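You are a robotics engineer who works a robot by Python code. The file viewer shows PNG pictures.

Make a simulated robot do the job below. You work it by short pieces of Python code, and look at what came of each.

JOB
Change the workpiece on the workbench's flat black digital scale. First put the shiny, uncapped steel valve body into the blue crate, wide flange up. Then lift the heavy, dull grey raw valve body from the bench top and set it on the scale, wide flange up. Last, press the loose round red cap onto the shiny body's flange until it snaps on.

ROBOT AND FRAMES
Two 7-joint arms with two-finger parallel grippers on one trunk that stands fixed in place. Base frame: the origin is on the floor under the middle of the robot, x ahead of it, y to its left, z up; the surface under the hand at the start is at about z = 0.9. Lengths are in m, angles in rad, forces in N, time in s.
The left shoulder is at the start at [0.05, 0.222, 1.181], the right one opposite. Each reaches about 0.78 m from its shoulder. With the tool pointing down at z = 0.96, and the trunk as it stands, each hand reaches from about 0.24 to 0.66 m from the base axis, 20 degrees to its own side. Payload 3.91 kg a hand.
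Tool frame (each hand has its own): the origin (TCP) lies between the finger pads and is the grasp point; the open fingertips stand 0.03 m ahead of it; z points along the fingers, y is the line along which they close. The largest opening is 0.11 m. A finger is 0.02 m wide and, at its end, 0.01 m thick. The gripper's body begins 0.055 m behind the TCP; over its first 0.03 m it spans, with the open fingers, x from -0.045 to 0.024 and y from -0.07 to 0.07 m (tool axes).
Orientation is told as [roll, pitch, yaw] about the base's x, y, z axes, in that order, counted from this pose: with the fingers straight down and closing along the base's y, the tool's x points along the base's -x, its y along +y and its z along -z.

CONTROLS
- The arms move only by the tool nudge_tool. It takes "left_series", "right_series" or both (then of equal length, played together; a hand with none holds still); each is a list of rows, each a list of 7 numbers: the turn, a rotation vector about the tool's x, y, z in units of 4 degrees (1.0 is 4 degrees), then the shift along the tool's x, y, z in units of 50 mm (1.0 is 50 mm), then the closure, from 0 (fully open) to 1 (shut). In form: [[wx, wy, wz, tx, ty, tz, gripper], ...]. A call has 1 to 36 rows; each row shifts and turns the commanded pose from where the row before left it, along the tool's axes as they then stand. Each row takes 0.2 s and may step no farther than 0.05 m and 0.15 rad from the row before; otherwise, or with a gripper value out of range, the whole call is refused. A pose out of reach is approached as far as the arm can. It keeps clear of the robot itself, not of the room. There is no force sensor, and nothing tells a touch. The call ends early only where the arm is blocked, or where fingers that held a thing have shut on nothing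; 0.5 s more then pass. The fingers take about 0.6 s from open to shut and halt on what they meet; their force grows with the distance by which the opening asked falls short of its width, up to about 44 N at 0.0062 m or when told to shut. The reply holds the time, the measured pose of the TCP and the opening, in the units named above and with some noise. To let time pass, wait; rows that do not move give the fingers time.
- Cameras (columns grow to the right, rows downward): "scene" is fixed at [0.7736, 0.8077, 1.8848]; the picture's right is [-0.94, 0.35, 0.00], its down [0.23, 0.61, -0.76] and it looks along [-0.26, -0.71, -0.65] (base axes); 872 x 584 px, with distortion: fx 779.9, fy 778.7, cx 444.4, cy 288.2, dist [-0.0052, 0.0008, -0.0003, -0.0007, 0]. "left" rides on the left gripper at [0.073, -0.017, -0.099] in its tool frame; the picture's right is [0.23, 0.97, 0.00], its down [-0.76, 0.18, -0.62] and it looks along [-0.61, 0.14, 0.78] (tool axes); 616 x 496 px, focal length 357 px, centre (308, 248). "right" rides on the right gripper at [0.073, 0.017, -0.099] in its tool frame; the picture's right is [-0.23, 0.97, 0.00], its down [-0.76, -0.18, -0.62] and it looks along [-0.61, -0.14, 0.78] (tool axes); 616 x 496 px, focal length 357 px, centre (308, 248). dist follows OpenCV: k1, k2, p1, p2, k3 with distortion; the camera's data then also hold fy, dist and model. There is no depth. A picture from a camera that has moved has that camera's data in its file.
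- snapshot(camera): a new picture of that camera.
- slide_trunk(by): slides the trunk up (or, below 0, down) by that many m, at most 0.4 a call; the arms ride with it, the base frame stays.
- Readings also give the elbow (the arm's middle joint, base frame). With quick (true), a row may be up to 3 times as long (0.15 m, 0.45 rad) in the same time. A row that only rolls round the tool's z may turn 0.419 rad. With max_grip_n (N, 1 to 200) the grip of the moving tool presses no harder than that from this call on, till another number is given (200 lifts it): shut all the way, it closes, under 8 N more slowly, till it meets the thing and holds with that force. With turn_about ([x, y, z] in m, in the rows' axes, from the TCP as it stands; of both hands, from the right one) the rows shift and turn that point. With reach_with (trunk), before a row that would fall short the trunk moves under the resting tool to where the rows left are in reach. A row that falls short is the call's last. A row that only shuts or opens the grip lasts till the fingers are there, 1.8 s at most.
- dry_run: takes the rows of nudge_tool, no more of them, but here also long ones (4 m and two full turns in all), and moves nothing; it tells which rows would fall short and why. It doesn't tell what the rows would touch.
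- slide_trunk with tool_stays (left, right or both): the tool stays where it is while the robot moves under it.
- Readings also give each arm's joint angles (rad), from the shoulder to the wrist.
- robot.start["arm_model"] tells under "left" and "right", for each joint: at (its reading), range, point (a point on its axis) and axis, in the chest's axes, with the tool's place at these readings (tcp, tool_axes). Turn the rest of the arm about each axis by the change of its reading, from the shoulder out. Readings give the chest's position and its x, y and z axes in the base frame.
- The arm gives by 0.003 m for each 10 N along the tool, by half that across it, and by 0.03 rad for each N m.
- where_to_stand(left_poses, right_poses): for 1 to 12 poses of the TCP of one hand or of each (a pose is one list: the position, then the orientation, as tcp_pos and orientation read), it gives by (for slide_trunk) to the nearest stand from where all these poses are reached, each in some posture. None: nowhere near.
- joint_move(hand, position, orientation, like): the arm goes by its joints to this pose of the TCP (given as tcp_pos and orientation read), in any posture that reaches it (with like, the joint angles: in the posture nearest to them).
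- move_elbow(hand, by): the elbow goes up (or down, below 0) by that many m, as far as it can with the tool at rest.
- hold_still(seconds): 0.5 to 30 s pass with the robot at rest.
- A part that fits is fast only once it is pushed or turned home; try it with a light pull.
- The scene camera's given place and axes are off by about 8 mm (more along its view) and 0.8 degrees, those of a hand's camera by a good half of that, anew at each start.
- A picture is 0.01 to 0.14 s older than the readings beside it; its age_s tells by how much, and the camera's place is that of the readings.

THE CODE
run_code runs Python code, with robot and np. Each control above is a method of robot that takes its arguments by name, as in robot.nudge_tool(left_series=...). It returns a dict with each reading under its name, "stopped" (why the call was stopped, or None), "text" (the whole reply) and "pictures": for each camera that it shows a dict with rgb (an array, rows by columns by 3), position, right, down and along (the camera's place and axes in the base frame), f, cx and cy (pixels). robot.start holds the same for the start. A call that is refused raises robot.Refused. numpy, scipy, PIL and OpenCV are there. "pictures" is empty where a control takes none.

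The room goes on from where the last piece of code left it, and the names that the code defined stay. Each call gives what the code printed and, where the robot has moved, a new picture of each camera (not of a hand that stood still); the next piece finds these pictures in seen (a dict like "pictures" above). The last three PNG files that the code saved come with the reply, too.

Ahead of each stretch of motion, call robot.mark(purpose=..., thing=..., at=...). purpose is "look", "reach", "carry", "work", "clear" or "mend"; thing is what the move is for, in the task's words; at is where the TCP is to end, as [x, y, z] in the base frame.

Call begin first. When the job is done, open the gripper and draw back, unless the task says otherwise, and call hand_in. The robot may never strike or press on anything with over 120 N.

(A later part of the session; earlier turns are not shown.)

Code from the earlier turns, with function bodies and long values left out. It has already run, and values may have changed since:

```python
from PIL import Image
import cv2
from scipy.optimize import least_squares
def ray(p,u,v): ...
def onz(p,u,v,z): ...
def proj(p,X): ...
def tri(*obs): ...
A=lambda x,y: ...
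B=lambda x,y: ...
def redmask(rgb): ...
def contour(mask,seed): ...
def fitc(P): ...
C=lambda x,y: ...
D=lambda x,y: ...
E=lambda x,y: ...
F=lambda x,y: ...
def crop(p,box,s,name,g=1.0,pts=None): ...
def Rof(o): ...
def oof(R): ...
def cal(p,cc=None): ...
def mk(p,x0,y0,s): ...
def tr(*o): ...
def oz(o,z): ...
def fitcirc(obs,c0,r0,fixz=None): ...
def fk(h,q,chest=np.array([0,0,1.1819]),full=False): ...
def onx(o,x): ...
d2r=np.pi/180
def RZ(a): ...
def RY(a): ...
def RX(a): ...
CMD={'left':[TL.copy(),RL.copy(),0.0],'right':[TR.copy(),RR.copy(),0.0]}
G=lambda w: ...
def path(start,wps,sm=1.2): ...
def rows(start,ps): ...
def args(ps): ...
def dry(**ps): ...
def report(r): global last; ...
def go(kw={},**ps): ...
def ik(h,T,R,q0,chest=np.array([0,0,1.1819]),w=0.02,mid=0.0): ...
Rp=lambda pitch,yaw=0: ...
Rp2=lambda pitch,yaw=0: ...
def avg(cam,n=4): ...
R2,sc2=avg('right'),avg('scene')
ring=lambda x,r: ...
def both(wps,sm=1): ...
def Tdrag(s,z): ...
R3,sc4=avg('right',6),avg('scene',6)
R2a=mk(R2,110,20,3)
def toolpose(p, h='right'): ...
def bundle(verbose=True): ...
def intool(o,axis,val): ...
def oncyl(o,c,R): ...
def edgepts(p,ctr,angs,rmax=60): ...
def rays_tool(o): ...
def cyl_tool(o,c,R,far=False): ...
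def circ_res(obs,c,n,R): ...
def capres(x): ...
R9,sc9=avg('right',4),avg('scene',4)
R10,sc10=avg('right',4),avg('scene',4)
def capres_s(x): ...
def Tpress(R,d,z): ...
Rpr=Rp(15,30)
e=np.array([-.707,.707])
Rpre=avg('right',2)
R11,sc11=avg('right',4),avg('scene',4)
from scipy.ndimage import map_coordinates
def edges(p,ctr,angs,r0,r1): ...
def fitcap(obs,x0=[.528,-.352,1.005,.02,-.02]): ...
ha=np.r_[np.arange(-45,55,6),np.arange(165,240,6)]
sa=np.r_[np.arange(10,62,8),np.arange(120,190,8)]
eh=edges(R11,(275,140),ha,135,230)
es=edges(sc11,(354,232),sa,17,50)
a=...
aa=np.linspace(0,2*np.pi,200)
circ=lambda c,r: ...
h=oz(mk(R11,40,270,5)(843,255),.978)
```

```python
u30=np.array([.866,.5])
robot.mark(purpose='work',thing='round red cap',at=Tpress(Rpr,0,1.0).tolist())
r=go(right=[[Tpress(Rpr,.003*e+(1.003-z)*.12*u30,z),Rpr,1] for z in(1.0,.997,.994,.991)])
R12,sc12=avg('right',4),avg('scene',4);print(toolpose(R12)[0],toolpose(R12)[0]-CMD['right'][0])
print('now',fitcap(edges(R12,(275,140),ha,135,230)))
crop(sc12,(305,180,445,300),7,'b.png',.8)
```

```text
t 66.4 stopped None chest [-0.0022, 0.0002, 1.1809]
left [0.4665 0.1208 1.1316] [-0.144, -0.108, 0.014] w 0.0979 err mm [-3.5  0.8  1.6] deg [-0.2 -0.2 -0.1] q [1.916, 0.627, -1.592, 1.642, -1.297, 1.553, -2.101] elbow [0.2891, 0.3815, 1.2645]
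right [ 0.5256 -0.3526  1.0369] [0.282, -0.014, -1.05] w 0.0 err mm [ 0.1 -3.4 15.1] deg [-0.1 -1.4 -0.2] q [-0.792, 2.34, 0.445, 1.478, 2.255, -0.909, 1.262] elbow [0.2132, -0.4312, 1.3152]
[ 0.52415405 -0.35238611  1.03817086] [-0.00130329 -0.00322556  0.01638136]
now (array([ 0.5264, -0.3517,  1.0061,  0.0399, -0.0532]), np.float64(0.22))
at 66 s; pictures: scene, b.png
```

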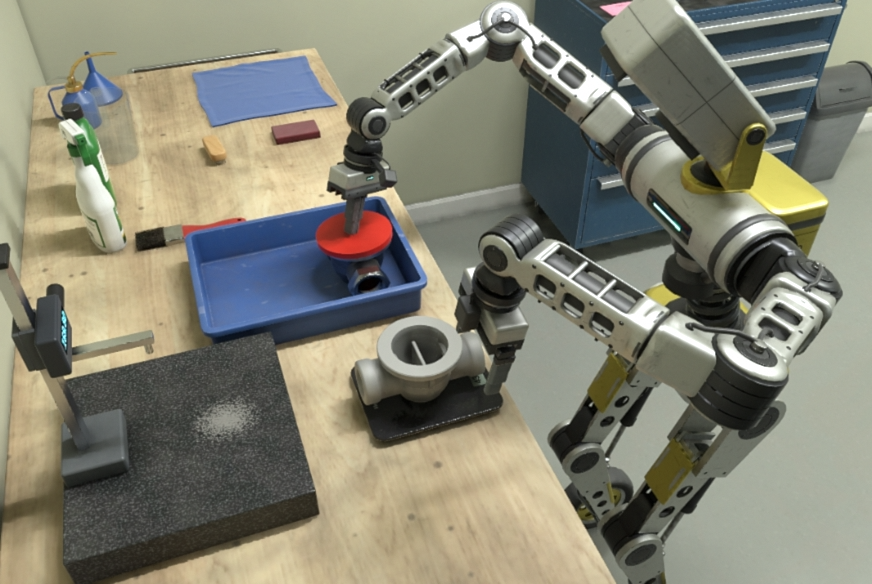

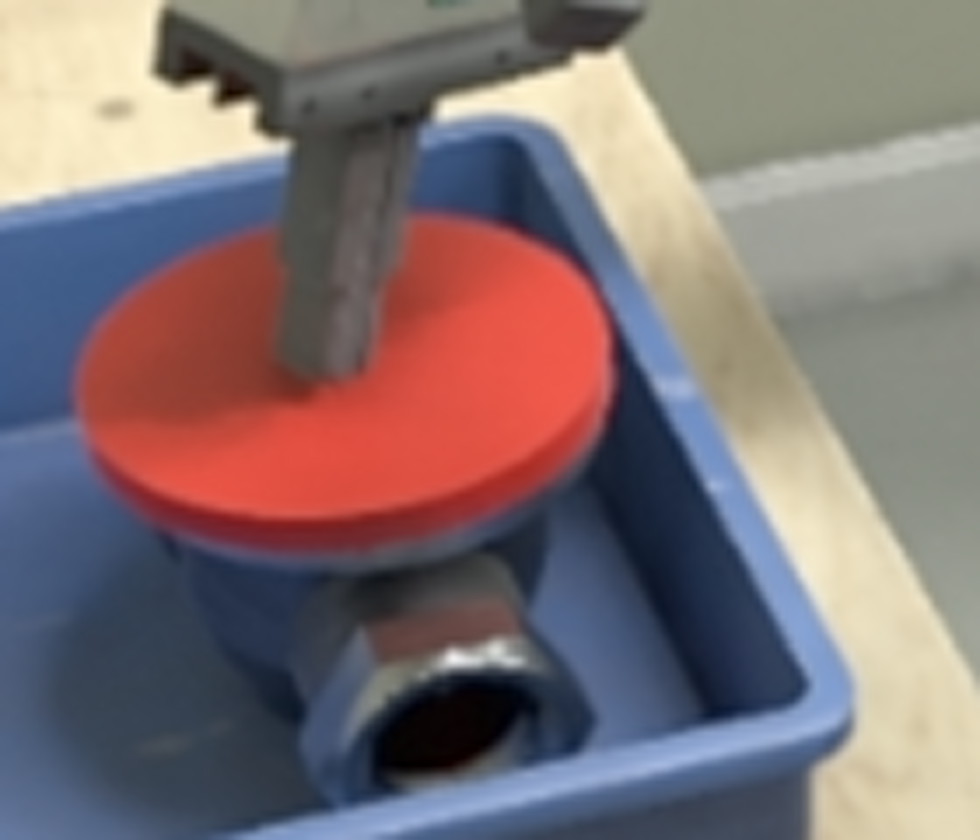

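```python
def shift(a,b,box):
    A_=a['f32'][box[1]:box[3],box[0]:box[2]].mean(2).astype(np.float32);B_=b['f32'][box[1]:box[3],box[0]:box[2]].mean(2).astype(np.float32)
    W=np.eye(2,3,dtype=np.float32);cc_,W=cv2.findTransformECC(A_,B_,W,cv2.MOTION_TRANSLATION,(3,100,1e-6),None,1);return W[:,2].round(2),round(cc_,3)
for nm,x in (('sc10',sc10),('sc11',sc11),('sc12',sc12)):
    print(nm,'hex',shift(sc9,x,(345,264,392,294)),'crate',shift(sc9,x,(395,262,435,315)),'table',shift(sc9,x,(120,215,200,260)))
for nm,x in (('pre',Rpre),('11',R11),('12',R12)):
    g_=x['f32'][...,1].astype(np.float32);c0=np.array([[[208.,319.5]]],np.float32)
    cv2.cornerSubPix(g_,c0,(4,4),(-1,-1),(3,50,1e-3));h=oz((x,*c0[0,0]),.978)
    f,sd=fitcap(edges(x,(275,140),ha,135,230));fc=h[:2]+[.0198,.0965]
    print(nm,c0.ravel(),f,'offset of cap bottom mm',((f[:2]-.0118*f[3:]-fc)*1000).round(2))
a=np.hstack([cv2.resize(x['f32'][225:275,345:400].astype(np.float32),None,fx=9,fy=9,interpolation=cv2.INTER_CUBIC) for x in (sc10,sc11,sc12)])
Image.fromarray((255*(np.clip(a,0,255)/255)**.7).astype(np.uint8)).save('a.png')
crop(R12,(60,0,480,340),3,'b.png',1)
```

```text
sc10 hex (array([0.02, 0.  ], dtype=float32), 1.0) crate (array([ 0.03, -0.09], dtype=float32), 0.997) table (array([-0.,  0.], dtype=float32), 1.0)
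sc11 hex (array([0.06, 0.05], dtype=float32), 0.976) crate (array([ 0.18, -0.02], dtype=float32), 0.947) table (array([-0.04,  0.09], dtype=float32), 0.994)
sc12 hex (array([0.04, 0.09], dtype=float32), 0.974) crate (array([0.18, 0.  ], dtype=float32), 0.945) table (array([-0.04,  0.11], dtype=float32), 0.995)
pre [206.76207 317.41278] [ 0.5268 -0.353   1.0046  0.0397 -0.0552] offset of cap bottom mm [ 1.53 -1.45]
11 [207.78082 320.28046] [ 0.5269 -0.3525  1.006   0.0367 -0.0564] offset of cap bottom mm [0.27 1.07]
12 [207.78683 321.48386] [ 0.5264 -0.3517  1.0061  0.0399 -0.0532] offset of cap bottom mm [0.13 1.43]
at 66 s; pictures: a.png, b.png
```

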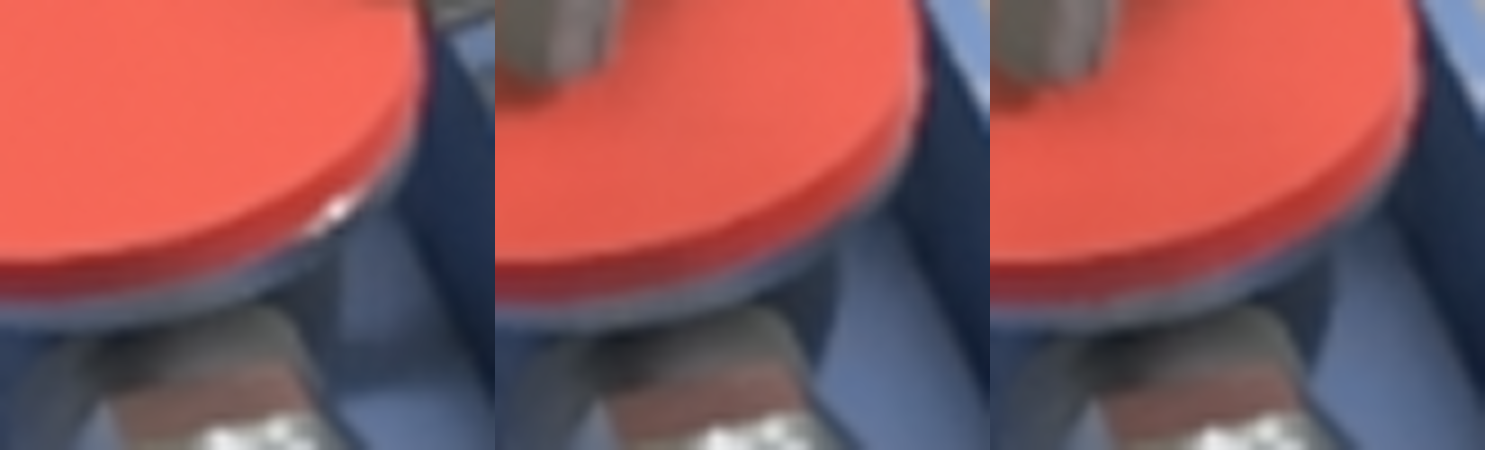

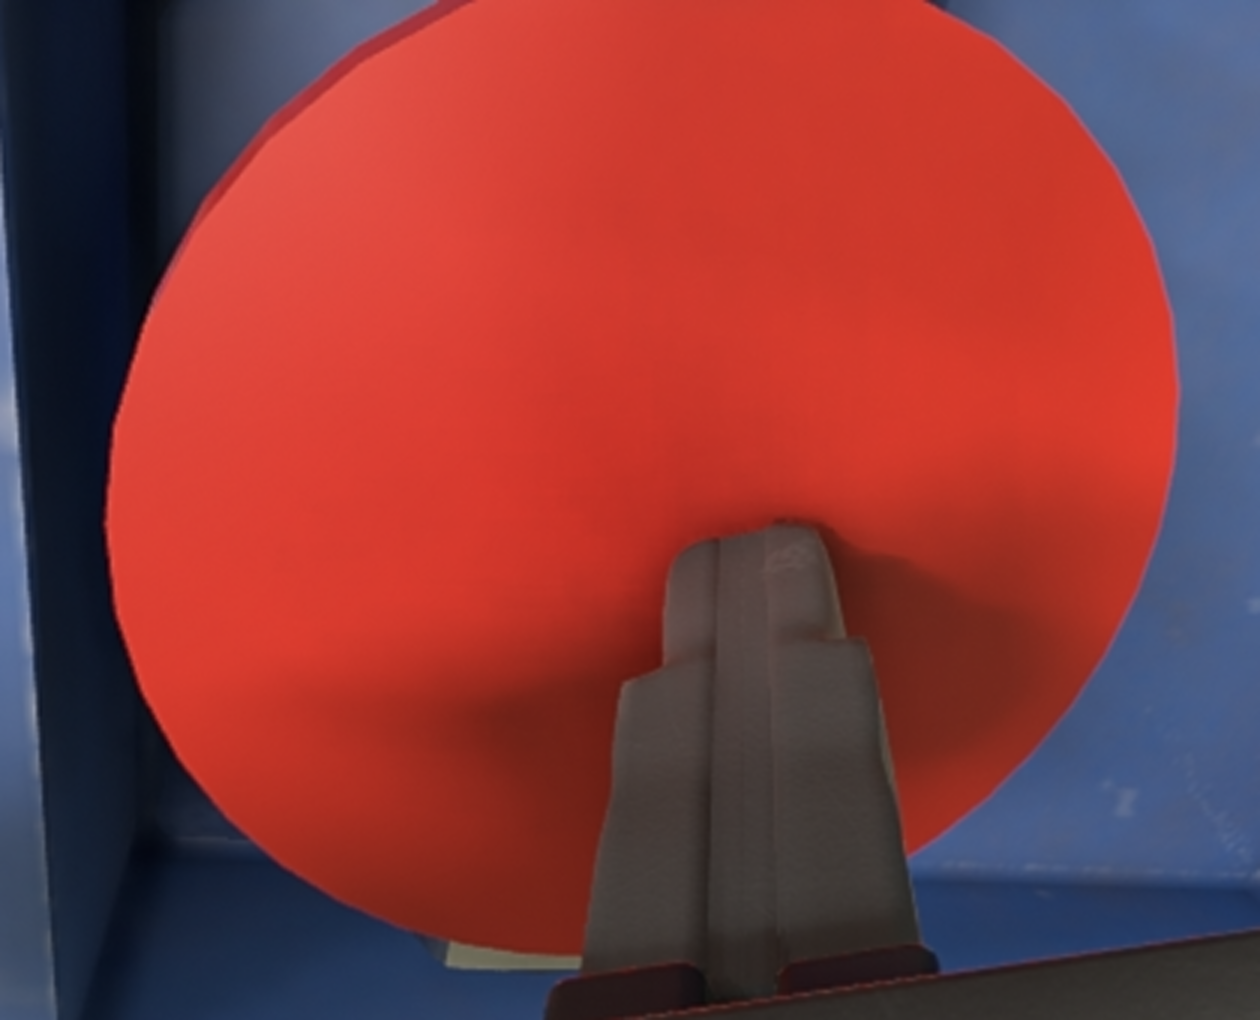

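```python
robot.mark(purpose='work',thing='round red cap',at=Tpress(Rpr,0,1.0).tolist())
r=go(right=[[Tpress(Rpr,s_*e+(1.003-z)*.12*u30,z),Rpr,1] for s_,z in((.0035,.988),(.004,.9855),(.0045,.983))])
def state(tag=None):
    global Rn,scn
    Rn,scn=avg('right',4),avg('scene',4);print('tcp',toolpose(Rn)[0].round(4),'err',((toolpose(Rn)[0]-CMD['right'][0])*1000).round(1))
    print('cap',fitcap(edges(Rn,(275,140),ha,120,240)),'body shift px',shift(sc9,scn,(345,264,392,294)))
    print([np.round(o[1:],1).tolist() for o in edges(scn,(354,232),np.array([0,-20,-50,-90,-130,180,150,60]),17,50)])
    crop(scn,(305,180,445,300),7,'b.png',.8)
state()
```

```text
t 67.2 stopped None chest [-0.0037, 0.0015, 1.1807]
left [0.4661 0.1215 1.1314] [-0.144, -0.11, 0.014] w 0.0979 err mm [-3.9  1.5  1.4] deg [-0.2 -0.4 -0.1] q [1.916, 0.628, -1.592, 1.644, -1.297, 1.553, -2.101] elbow [0.2891, 0.3815, 1.2645]
right [ 0.5255 -0.3522  1.0364] [0.289, -0.017, -1.052] w 0.0 err mm [ 0.3 -4.6 22.6] deg [-0.1 -1.8 -0.3] q [-0.796, 2.34, 0.445, 1.478, 2.251, -0.902, 1.265] elbow [0.2164, -0.4301, 1.3176]
tcp [ 0.5238 -0.3527  1.0371] err [-1.4 -5.  23.3]
cap (array([ 0.5263, -0.3519,  1.0052,  0.0452, -0.0419]), np.float64(0.27)) body shift px (array([-0.08,  0.18], dtype=float32), 0.966)
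[[392.0, 232.0], [387.5, 244.2], [372.7, 254.3], [354.0, 258.0], [333.6, 256.4], [315.8, 232.0], [328.8, 217.4], [366.8, 209.9]]
at 67 s; pictures: scene, b.png
```

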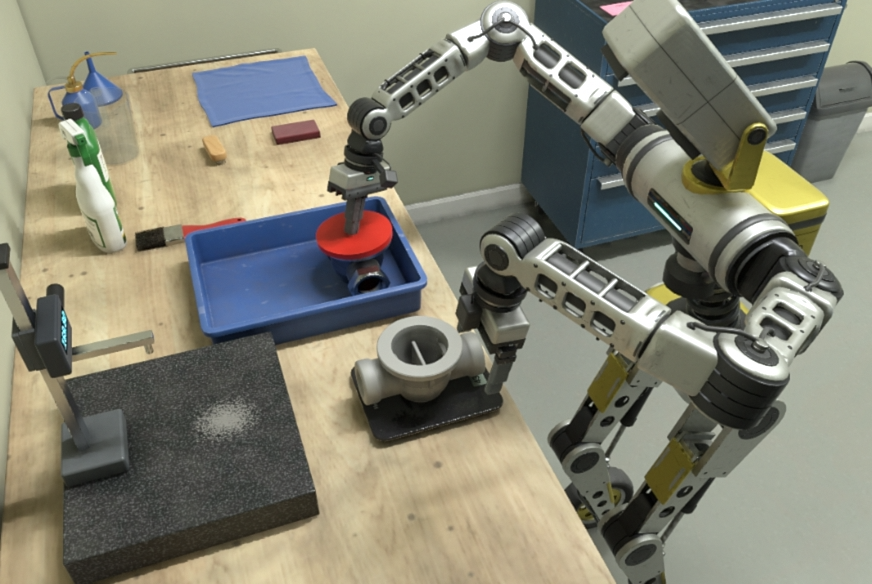

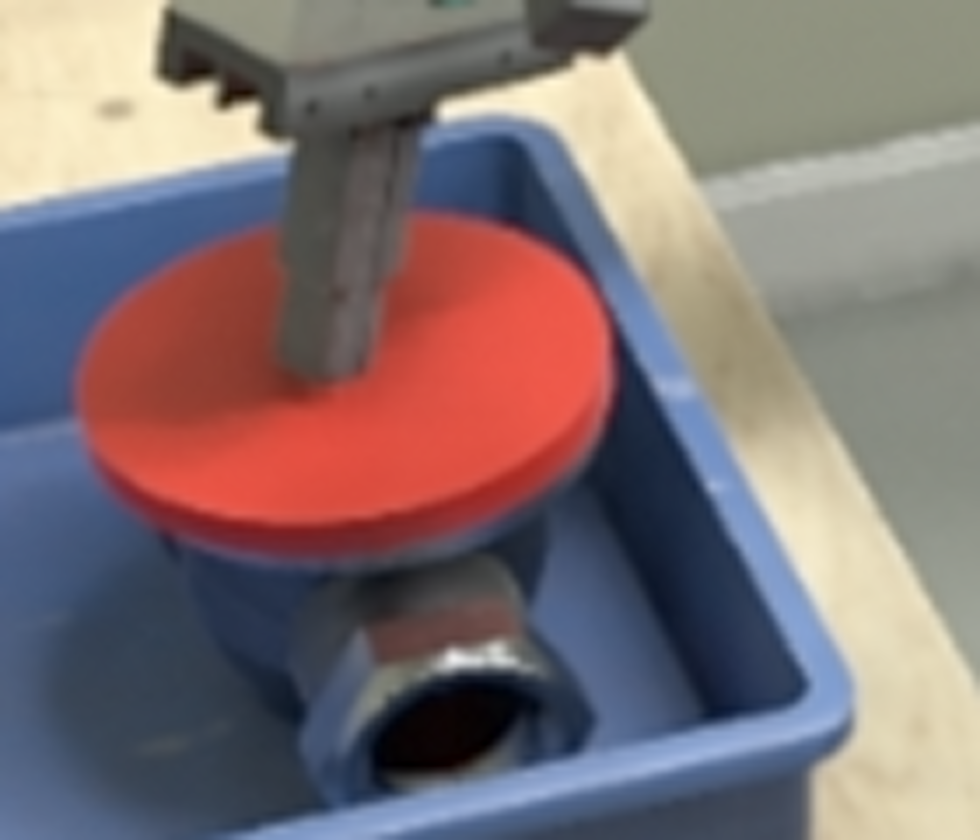

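```python
robot.mark(purpose='work',thing='round red cap',at=[.521,-.35,1.033])
r=go(right=[[np.array(x),Rpr,1] for x in([.524,-.3485,1.021],[.523,-.3492,1.028],[.522,-.3498,1.033],[.5208,-.35,1.034])])
state()
```

```text
t 68.4 stopped None chest [-0.0004, 0.0008, 1.1794]
left [0.4682 0.1205 1.1316] [-0.144, -0.106, 0.014] w 0.0979 err mm [-1.8  0.5  1.6] deg [-0.2 -0.1 -0.1] q [1.918, 0.627, -1.59, 1.641, -1.295, 1.557, -2.101] elbow [0.2891, 0.3815, 1.2645]
right [ 0.5193 -0.3523  1.037 ] [0.27, 0.0, -1.048] w 0.0 err mm [-1.5 -2.3  3. ] deg [ 0.2 -0.4 -0. ] q [-0.775, 2.332, 0.436, 1.504, 2.251, -0.92, 1.272] elbow [0.2094, -0.4336, 1.3176]
tcp [ 0.5189 -0.3524  1.0342] err [-1.9 -2.4  0.2]
cap (array([ 5.2540e-01, -3.5220e-01,  1.0004e+00, -7.0000e-04, -2.4000e-03]), np.float64(0.17)) body shift px (array([0.06, 0.09], dtype=float32), 0.976)
[[393.1, 232.0], [390.3, 245.2], [374.8, 256.8], [354.0, 259.8], [332.7, 257.4], [316.3, 232.0], [328.7, 217.4], [362.5, 217.3]]
at 68 s; pictures: scene, right, left, b.png
```

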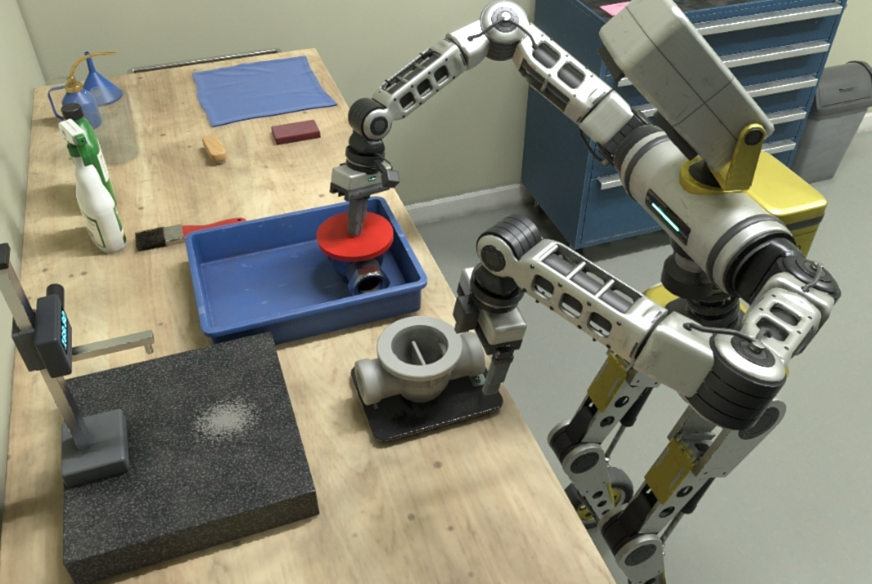

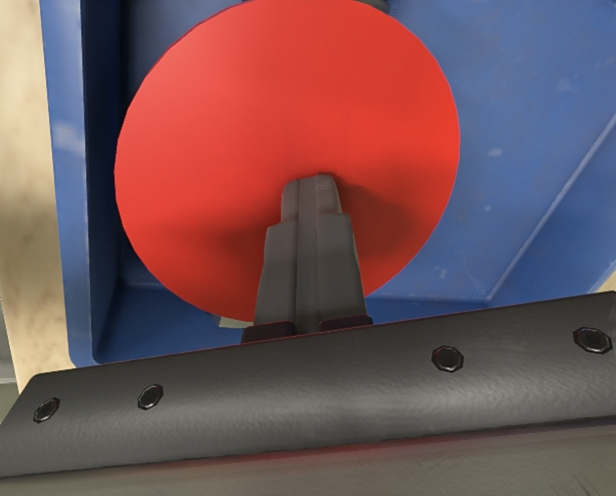

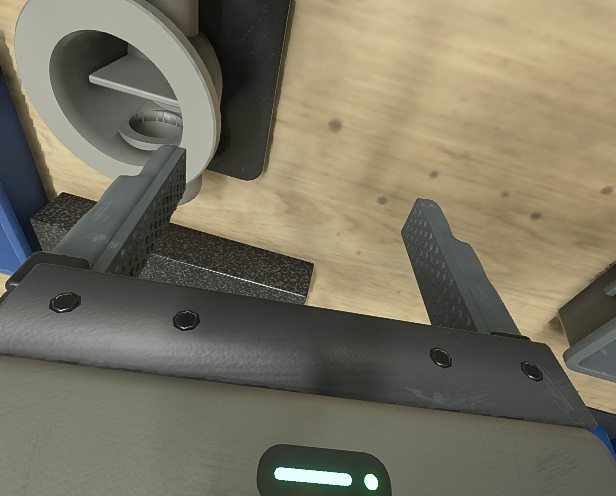

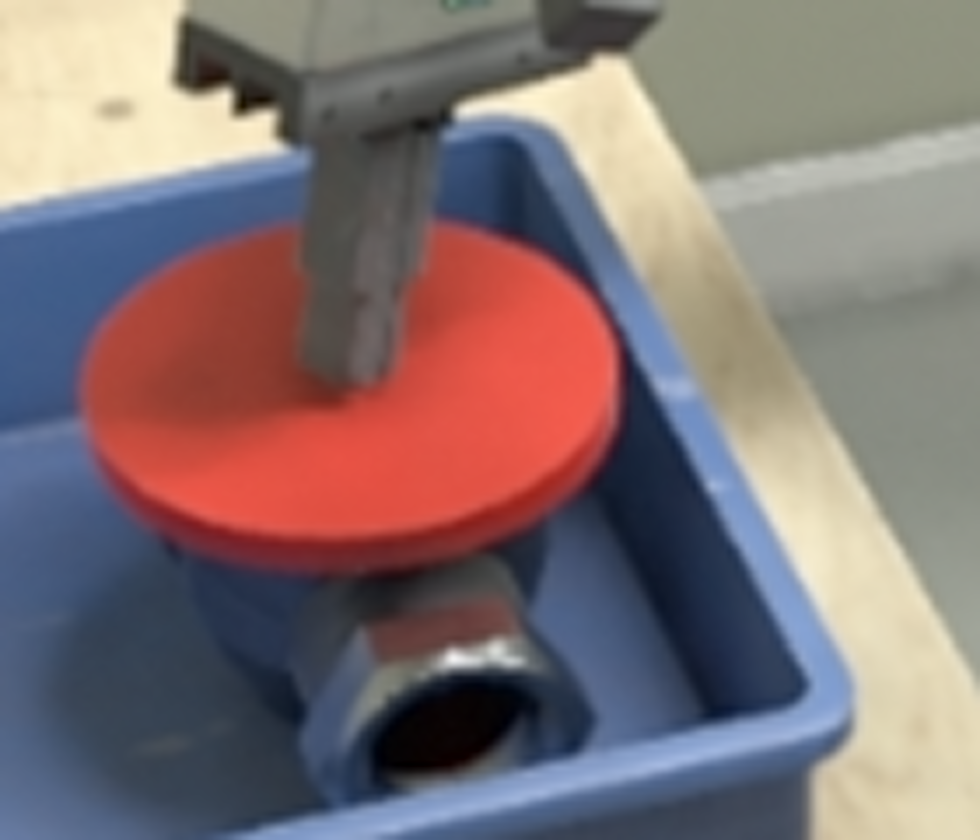

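```python
Rlev,sclev=Rn,scn
robot.mark(purpose='work',thing='round red cap',at=[.524,-.352,1.032])
r=go(right=[[np.array(x),Rpr,1] for x in([.5235,-.351,1.033],[.5245,-.351,1.027],[.525,-.351,1.021],[.525,-.351,1.016],[.525,-.351,1.013],[.525,-.351,1.013])])
state()
```

```text
t 69.6 stopped None chest [-0.0059, 0.0019, 1.1806]
left [0.464  0.1215 1.1329] [-0.146, -0.109, 0.014] w 0.0979 err mm [-6.   1.5  2.9] deg [-0.3 -0.3 -0.1] q [1.916, 0.628, -1.592, 1.644, -1.297, 1.553, -2.101] elbow [0.2891, 0.3815, 1.2645]
right [ 0.5207 -0.3514  1.0334] [0.268, -0.002, -1.048] w 0.0 err mm [-4.3 -0.4 20.4] deg [ 0.1 -0.4 -0. ] q [-0.806, 2.337, 0.45, 1.48, 2.257, -0.918, 1.262] elbow [0.2143, -0.4314, 1.3134]
tcp [ 0.52   -0.3512  1.0335] err [-5.  -0.2 20.5]
cap (array([ 5.2650e-01, -3.5110e-01,  1.0019e+00, -6.0000e-04, -3.3000e-03]), np.float64(0.18)) body shift px (array([-0.08,  0.19], dtype=float32), 0.967)
[[393.0, 232.0], [390.1, 245.1], [374.9, 256.9], [354.0, 260.2], [332.7, 257.4], [316.3, 232.0], [328.7, 217.4], [362.5, 217.3]]
at 70 s; pictures: scene, left, b.png
```

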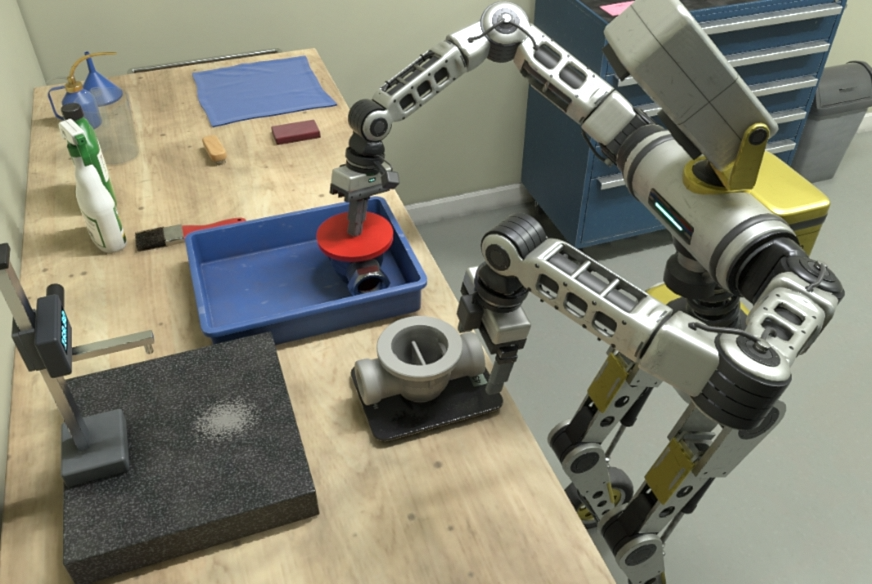

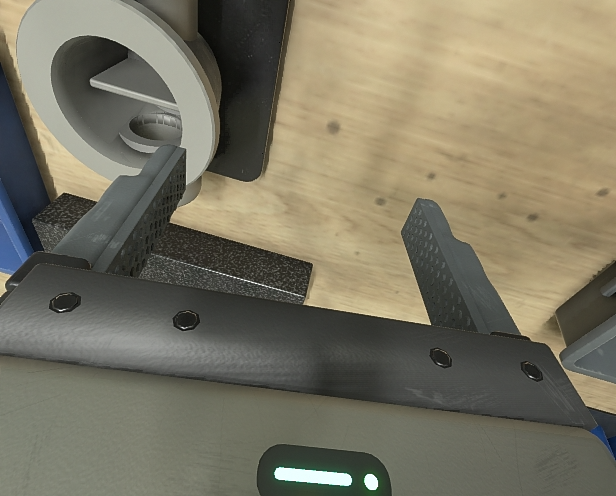

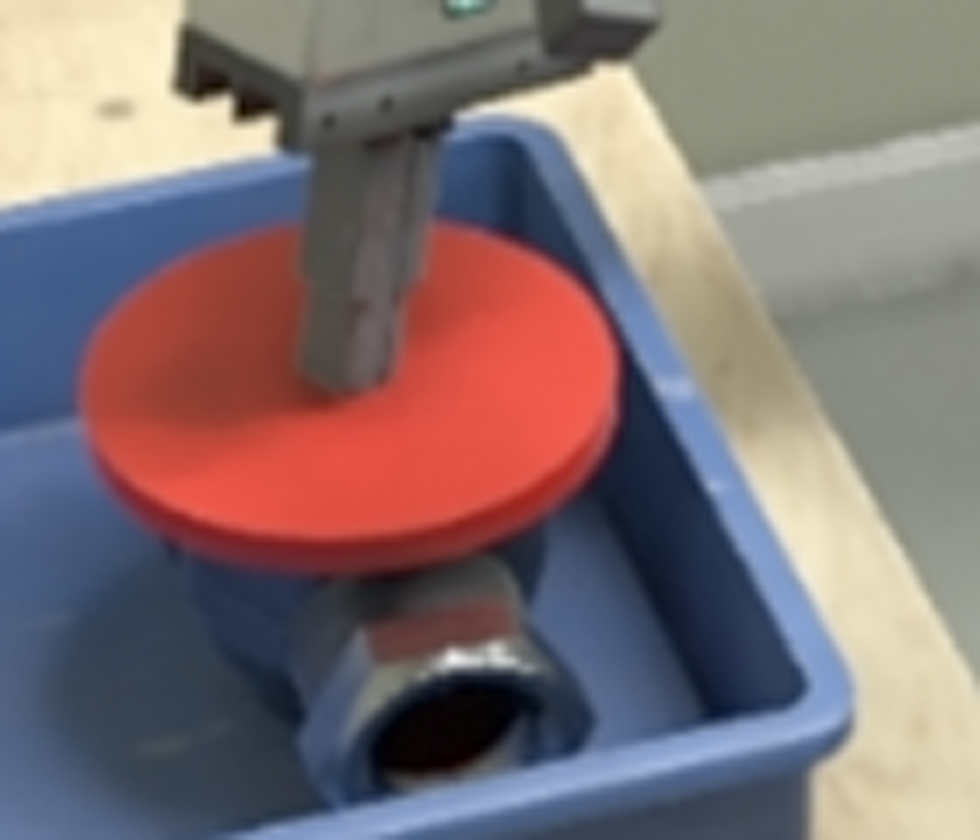

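```python
Rk=Rp(45,45);uk=np.array([.7071,.7071]);cc2=np.array([.526,-.352])
def Tk(r_,z): return np.r_[cc2-r_*uk,z]-Rk@[0,.0095,.03]
T=CMD['right'][0]
p=path(CMD['right'],[(np.array([.522,-.352,1.05]),Rpr,1,2),(Tk(.080,1.026),Rk,1,5),(Tk(.080,.982),Rk,1,3),(Tk(.0675,.9805),Rk,1,2)],1)
d=robot.dry_run(**args(dict(right=p+[[Tk(.0675,.99),Rk,1],[Tk(.09,1.0),Rk,1],[Tk(.13,1.08),Rk,1]])));print(d['text'])
if 'every row' in d['text']:
    robot.mark(purpose='work',thing='round red cap',at=Tk(.0675,.987).tolist())
    r=go(right=p)
    Rk0,sck0=avg('right',4),avg('scene',4);print(toolpose(Rk0)[0]-CMD['right'][0])
    crop(Rk0,(130,0,500,320),3,'a.png',.7);crop(sck0,(305,180,445,300),7,'b.png',.8)
```

```text
every row is in reach
t 72.6 stopped None chest [-0.0001, -0.0007, 1.18]
left [0.4697 0.12   1.1304] [-0.144, -0.103, 0.013] w 0.0979 err mm [-0.3 -0.   0.4] deg [-0.2  0.  -0.1] q [1.916, 0.627, -1.592, 1.642, -1.295, 1.555, -2.101] elbow [0.2891, 0.3815, 1.2645]
right [ 0.4582 -0.4208  0.9955] [0.783, -0.002, -0.79] w 0.0 err mm [-0.3 -1.3  0.5] deg [-0.2  0.  -0.3] q [-0.517, 1.655, 0.283, 1.63, 2.307, -0.803, 0.527] elbow [0.0837, -0.519, 1.1988]
[-0.0007118  -0.00119095 -0.0005809 ]
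at 73 s; pictures: scene, right, left, a.png, b.png
```

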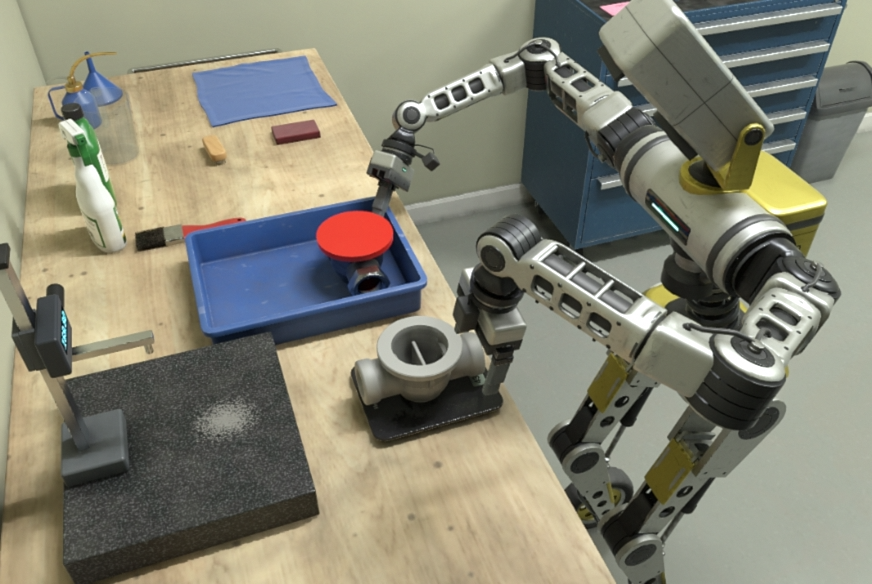

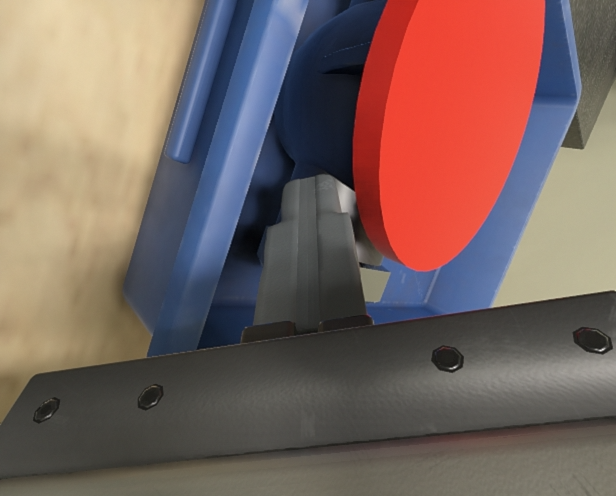

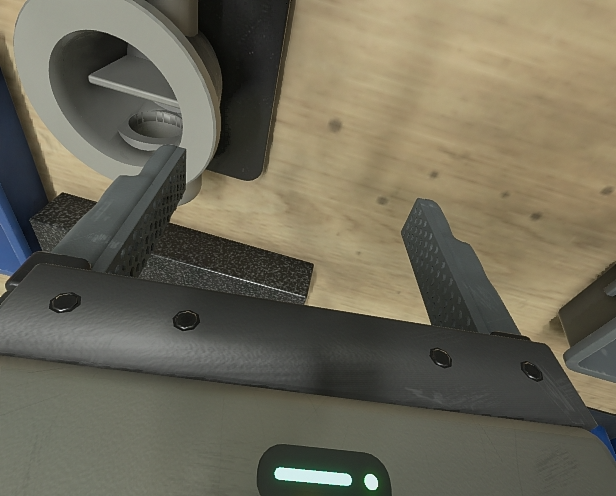

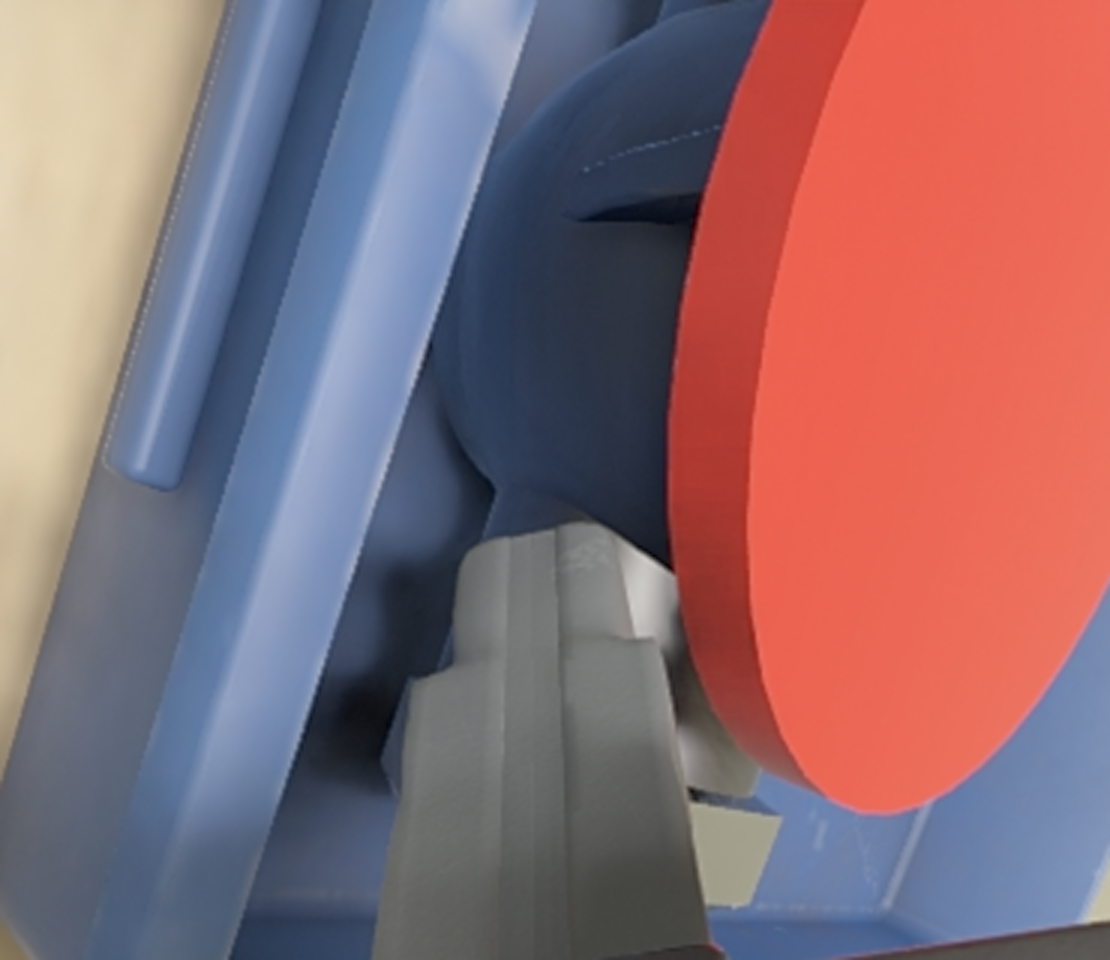

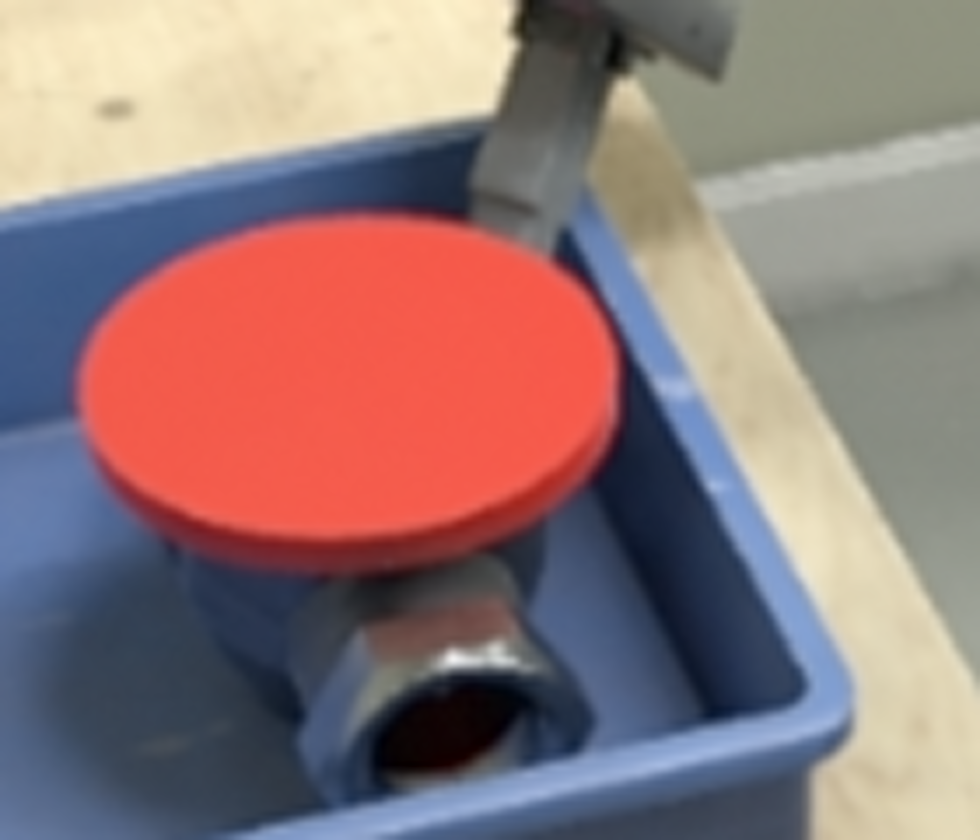

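```python
def fitk(p,scp):
    top=edges(p,(450,110),np.r_[np.arange(-98,48,6)],40,200)
    bot=edges(p,(450,110),np.r_[np.arange(125,240,6)],40,200)
    st=edges(scp,(354,232),np.r_[np.arange(0,35,8),np.arange(70,185,8)],17,50)
    def f(x):
        n=np.array([x[3],x[4],1]);n/=np.linalg.norm(n)
        return np.r_[circ_res(top,x[:3],n,.0708),circ_res(bot,x[:3]-.0118*n,n,.0708)]
    s=least_squares(f,[.526,-.352,1.0,.001,.001],loss='soft_l1');x=s.x
    T,R=toolpose(p);U=T+R@[0,.0095,.03]
    print('cap',x.round(4),s.fun.std().round(2),'finger corner r',round((x[:2]-U[:2])@uk,4),'below skirt',round(x[2]-.0118+.0708*(x[3:]@uk)-U[2],4))
    print([np.round(o[1:],1).tolist() for o in edges(scp,(354,232),np.array([0,20,70,90,150,180,-90]),17,50)],'body',shift(sck0,scp,(345,264,392,294)))
fitk(Rk0,sck0)
```

```text
cap [ 5.2760e-01 -3.5010e-01  1.0017e+00 -2.2000e-03 -1.0000e-03] 0.17 finger corner r 0.0714 below skirt 0.0099
[[393.0, 232.0], [387.5, 219.8], [361.9, 210.2], [354.0, 210.3], [328.5, 217.3], [316.0, 232.0], [354.0, 260.0]] body (array([0., 0.], dtype=float32), 1.0)
at 73 s; pictures: none, as the robot has not moved
```

```python
robot.mark(purpose='work',thing='round red cap',at=Tk(.0645,.9895).tolist())
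r=go(right=[[Tk(*x),Rk,1] for x in((.066,.984),(.065,.987),(.0645,.9895))])
Rk1,sck1=avg('right',4),avg('scene',4);print(toolpose(Rk1)[0]-CMD['right'][0])
fitk(Rk1,sck1)
crop(Rk1,(130,0,500,320),3,'a.png',.7)
```

```text
t 73.7 stopped None chest [-0.0001, -0.001, 1.18]
left [0.4696 0.1198 1.1303] [-0.144, -0.103, 0.013] w 0.0979 err mm [-0.4 -0.2  0.3] deg [-0.2  0.  -0.1] q [1.916, 0.627, -1.592, 1.642, -1.295, 1.555, -2.101] elbow [0.2895, 0.3826, 1.2649]
right [ 0.4587 -0.4179  1.0032] [0.782, -0.002, -0.79] w 0.0 err mm [-1.9 -0.5 -0.8] deg [-0.2  0.1 -0.3] q [-0.496, 1.658, 0.284, 1.639, 2.29, -0.815, 0.559] elbow [0.0827, -0.5184, 1.2]
[-1.90577018e-03  3.69550000e-05 -2.83399763e-03]
cap [ 0.5282 -0.3484  1.0007 -0.0098  0.0032] 1.09 finger corner r 0.07 below skirt 0.002
[[393.0, 232.0], [387.5, 219.8], [361.9, 210.3], [354.0, 210.3], [328.5, 217.3], [316.0, 232.0], [354.0, 259.7]] body (array([0.01, 0.02], dtype=float32), 1.0)
at 74 s; pictures: scene, right, a.png
```

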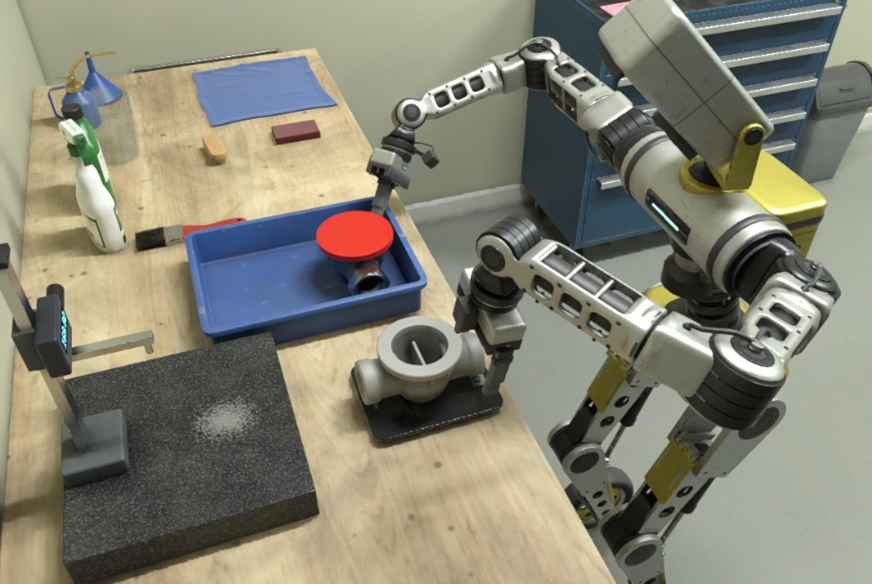

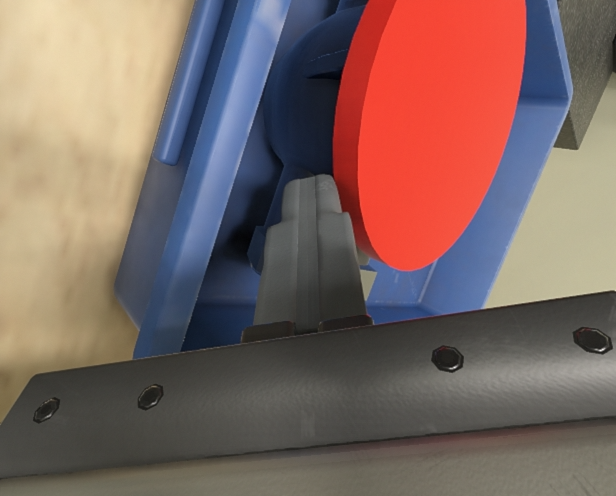

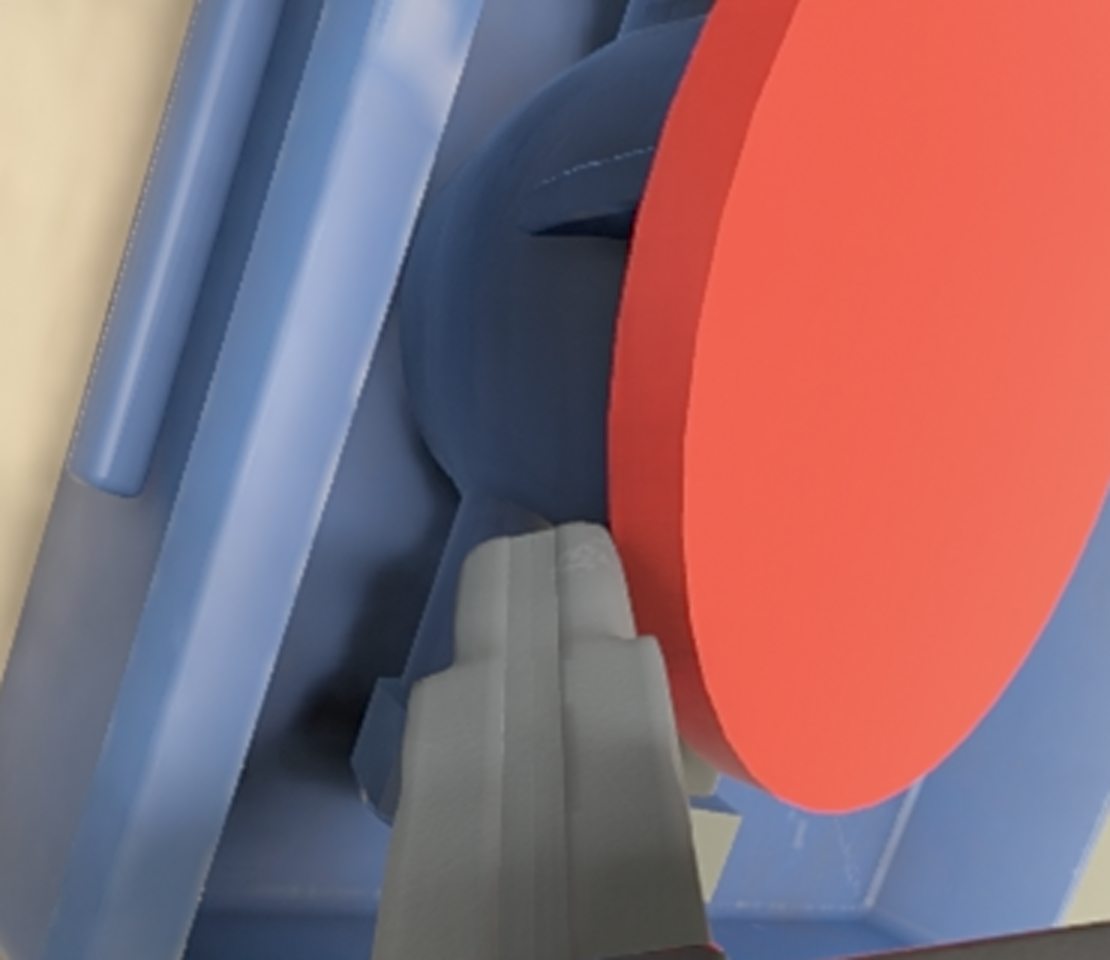

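```python
robot.mark(purpose='work',thing='round red cap',at=Tk(.0628,.9925).tolist())
r=go(right=[[Tk(*x),Rk,1] for x in((.0633,.991),(.0628,.9925))])
Rk2,sck2=avg('right',4),avg('scene',4);print(toolpose(Rk2)[0]-CMD['right'][0])
def fitk(p,scp):
    top=edges(p,(430,110),np.r_[np.arange(-98,48,6)],40,200);bot=edges(p,(430,110),np.r_[np.arange(125,206,5)],40,200)
    def f(x):
        n=np.array([x[3],x[4],1]);n/=np.linalg.norm(n)
        return np.r_[circ_res(top,x[:3],n,.0708),circ_res(bot,x[:3]-.0118*n,n,.0708)]
    s=least_squares(f,[.526,-.352,1.0,.001,.001],loss='soft_l1');x=s.x
    T,R=toolpose(p);U=T+R@[0,.0095,.03]
    print('cap',x.round(4),s.fun.std().round(2),'finger corner r',round((x[:2]-U[:2])@uk,4),'below skirt',round(x[2]-.0118+.0708*(x[3:]@uk)-U[2],4))
    print([np.round(o[1:],1).tolist() for o in edges(scp,(354,232),np.array([0,20,70,90,150,180,-90]),17,50)],'body',shift(sck0,scp,(345,264,392,294)))
for a_,b_ in((Rk0,sck0),(Rk1,sck1),(Rk2,sck2)): fitk(a_,b_)
crop(Rk2,(130,0,500,320),3,'a.png',.7)
```

```text
t 74.4 stopped None chest [-0.0004, -0.0012, 1.18]
left [0.4694 0.1196 1.1305] [-0.144, -0.105, 0.013] w 0.0979 err mm [-0.6 -0.4  0.5] deg [-0.2 -0.1 -0.1] q [1.916, 0.627, -1.592, 1.642, -1.295, 1.555, -2.101] elbow [0.2871, 0.3793, 1.2652]
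right [ 0.4607 -0.418   1.0064] [0.778, -0.001, -0.79] w 0.0 err mm [-1.1 -1.8 -0.6] deg [-0.3  0.3 -0.3] q [-0.503, 1.674, 0.288, 1.634, 2.306, -0.813, 0.555] elbow [0.0861, -0.5146, 1.2027]
[-0.0020034  -0.00202625 -0.00314926]
cap [ 0.5276 -0.3503  1.0017 -0.0018 -0.0024] 0.14 finger corner r 0.0713 below skirt 0.0099
[[393.0, 232.0], [387.5, 219.8], [361.9, 210.2], [354.0, 210.3], [328.5, 217.3], [316.0, 232.0], [354.0, 260.0]] body (array([0., 0.], dtype=float32), 1.0)
cap [ 0.5273 -0.3497  1.0013 -0.0032 -0.0022] 0.12 finger corner r 0.0684 below skirt 0.0027
[[393.0, 232.0], [387.5, 219.8], [361.9, 210.3], [354.0, 210.3], [328.5, 217.3], [316.0, 232.0], [354.0, 259.7]] body (array([0.01, 0.02], dtype=float32), 1.0)
cap [ 0.527  -0.3496  1.0031 -0.0051  0.0107] 0.13 finger corner r 0.0682 below skirt 0.0024
[[393.0, 232.0], [387.6, 219.8], [362.2, 209.5], [354.0, 209.5], [327.8, 216.8], [315.8, 232.0], [354.0, 258.9]] body (array([-0.  ,  0.03], dtype=float32), 0.998)
at 74 s; pictures: scene, a.png
```

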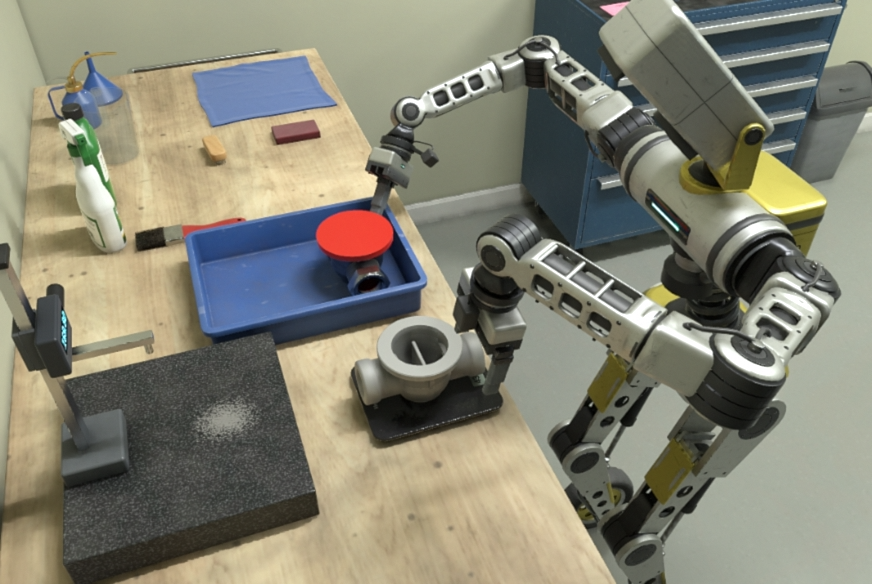

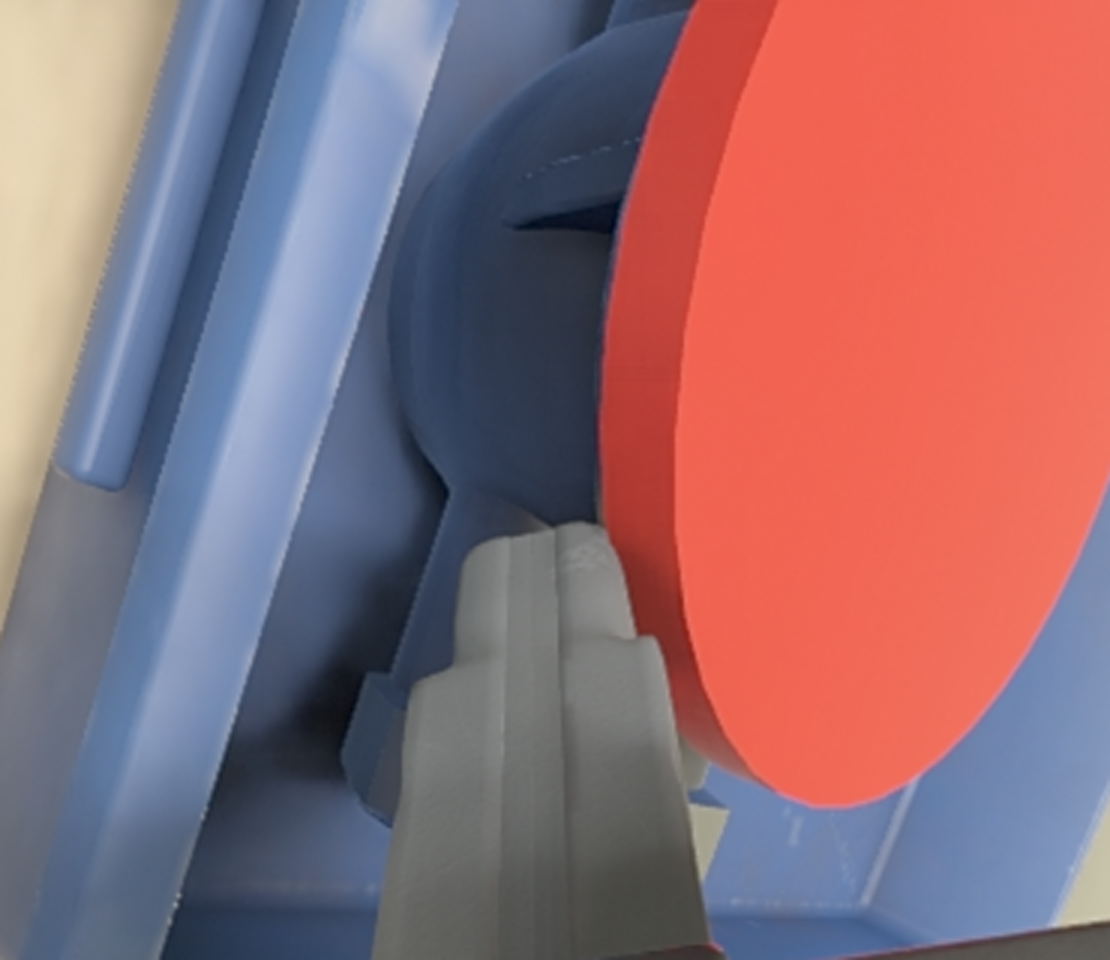

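```python
angs=np.arange(0,360,15)
def rad(scp): return np.array([np.hypot(o[1]-354,o[2]-235) for o in edges(scp,(354,235),angs,15,50)])
r0_=rad(sck0)
print(angs);print((rad(sck1)-r0_).round(1));print((rad(sck2)-r0_).round(1))
def big(x): return cv2.resize(x[200:275,308:400].astype(np.float32),None,fx=6,fy=6,interpolation=cv2.INTER_CUBIC)
a=np.hstack([big(sck0['f32']),big(sck2['f32']),big(128+3*(sck2['f32']-sck0['f32']))])
Image.fromarray(np.clip(a,0,255).astype(np.uint8)).save('a.png')
def big2(x): return cv2.resize(x[0:200,290:400].astype(np.float32),None,fx=5,fy=5,interpolation=cv2.INTER_CUBIC)
a=np.hstack([big2(x['f32']) for x in (Rk0,Rk1,Rk2)]);Image.fromarray((255*(np.clip(a,0,255)/255)**.55).astype(np.uint8)).save('b.png')
```

```text
[  0  15  30  45  60  75  90 105 120 135 150 165 180 195 210 225 240 255
 270 285 300 315 330 345]
[ 0.   0.   0.  -0.1  0.   0.   0.   0.1  0.   0.   0.  -0.1  0.   0.
 -0.1  0.2 -0.4 -0.4 -0.3  0.6  0.2  0.   0.   0. ]
[ 0.1  0.2  0.4  0.6  0.6  0.7  0.8  0.8  0.9  0.8  0.8  0.5  0.2 -0.2
 -0.2 -0.3 -0.6 -0.7 -1.1 -1.2 -0.7 -0.1 -0.2 -0.1]
at 74 s; pictures: a.png, b.png
```

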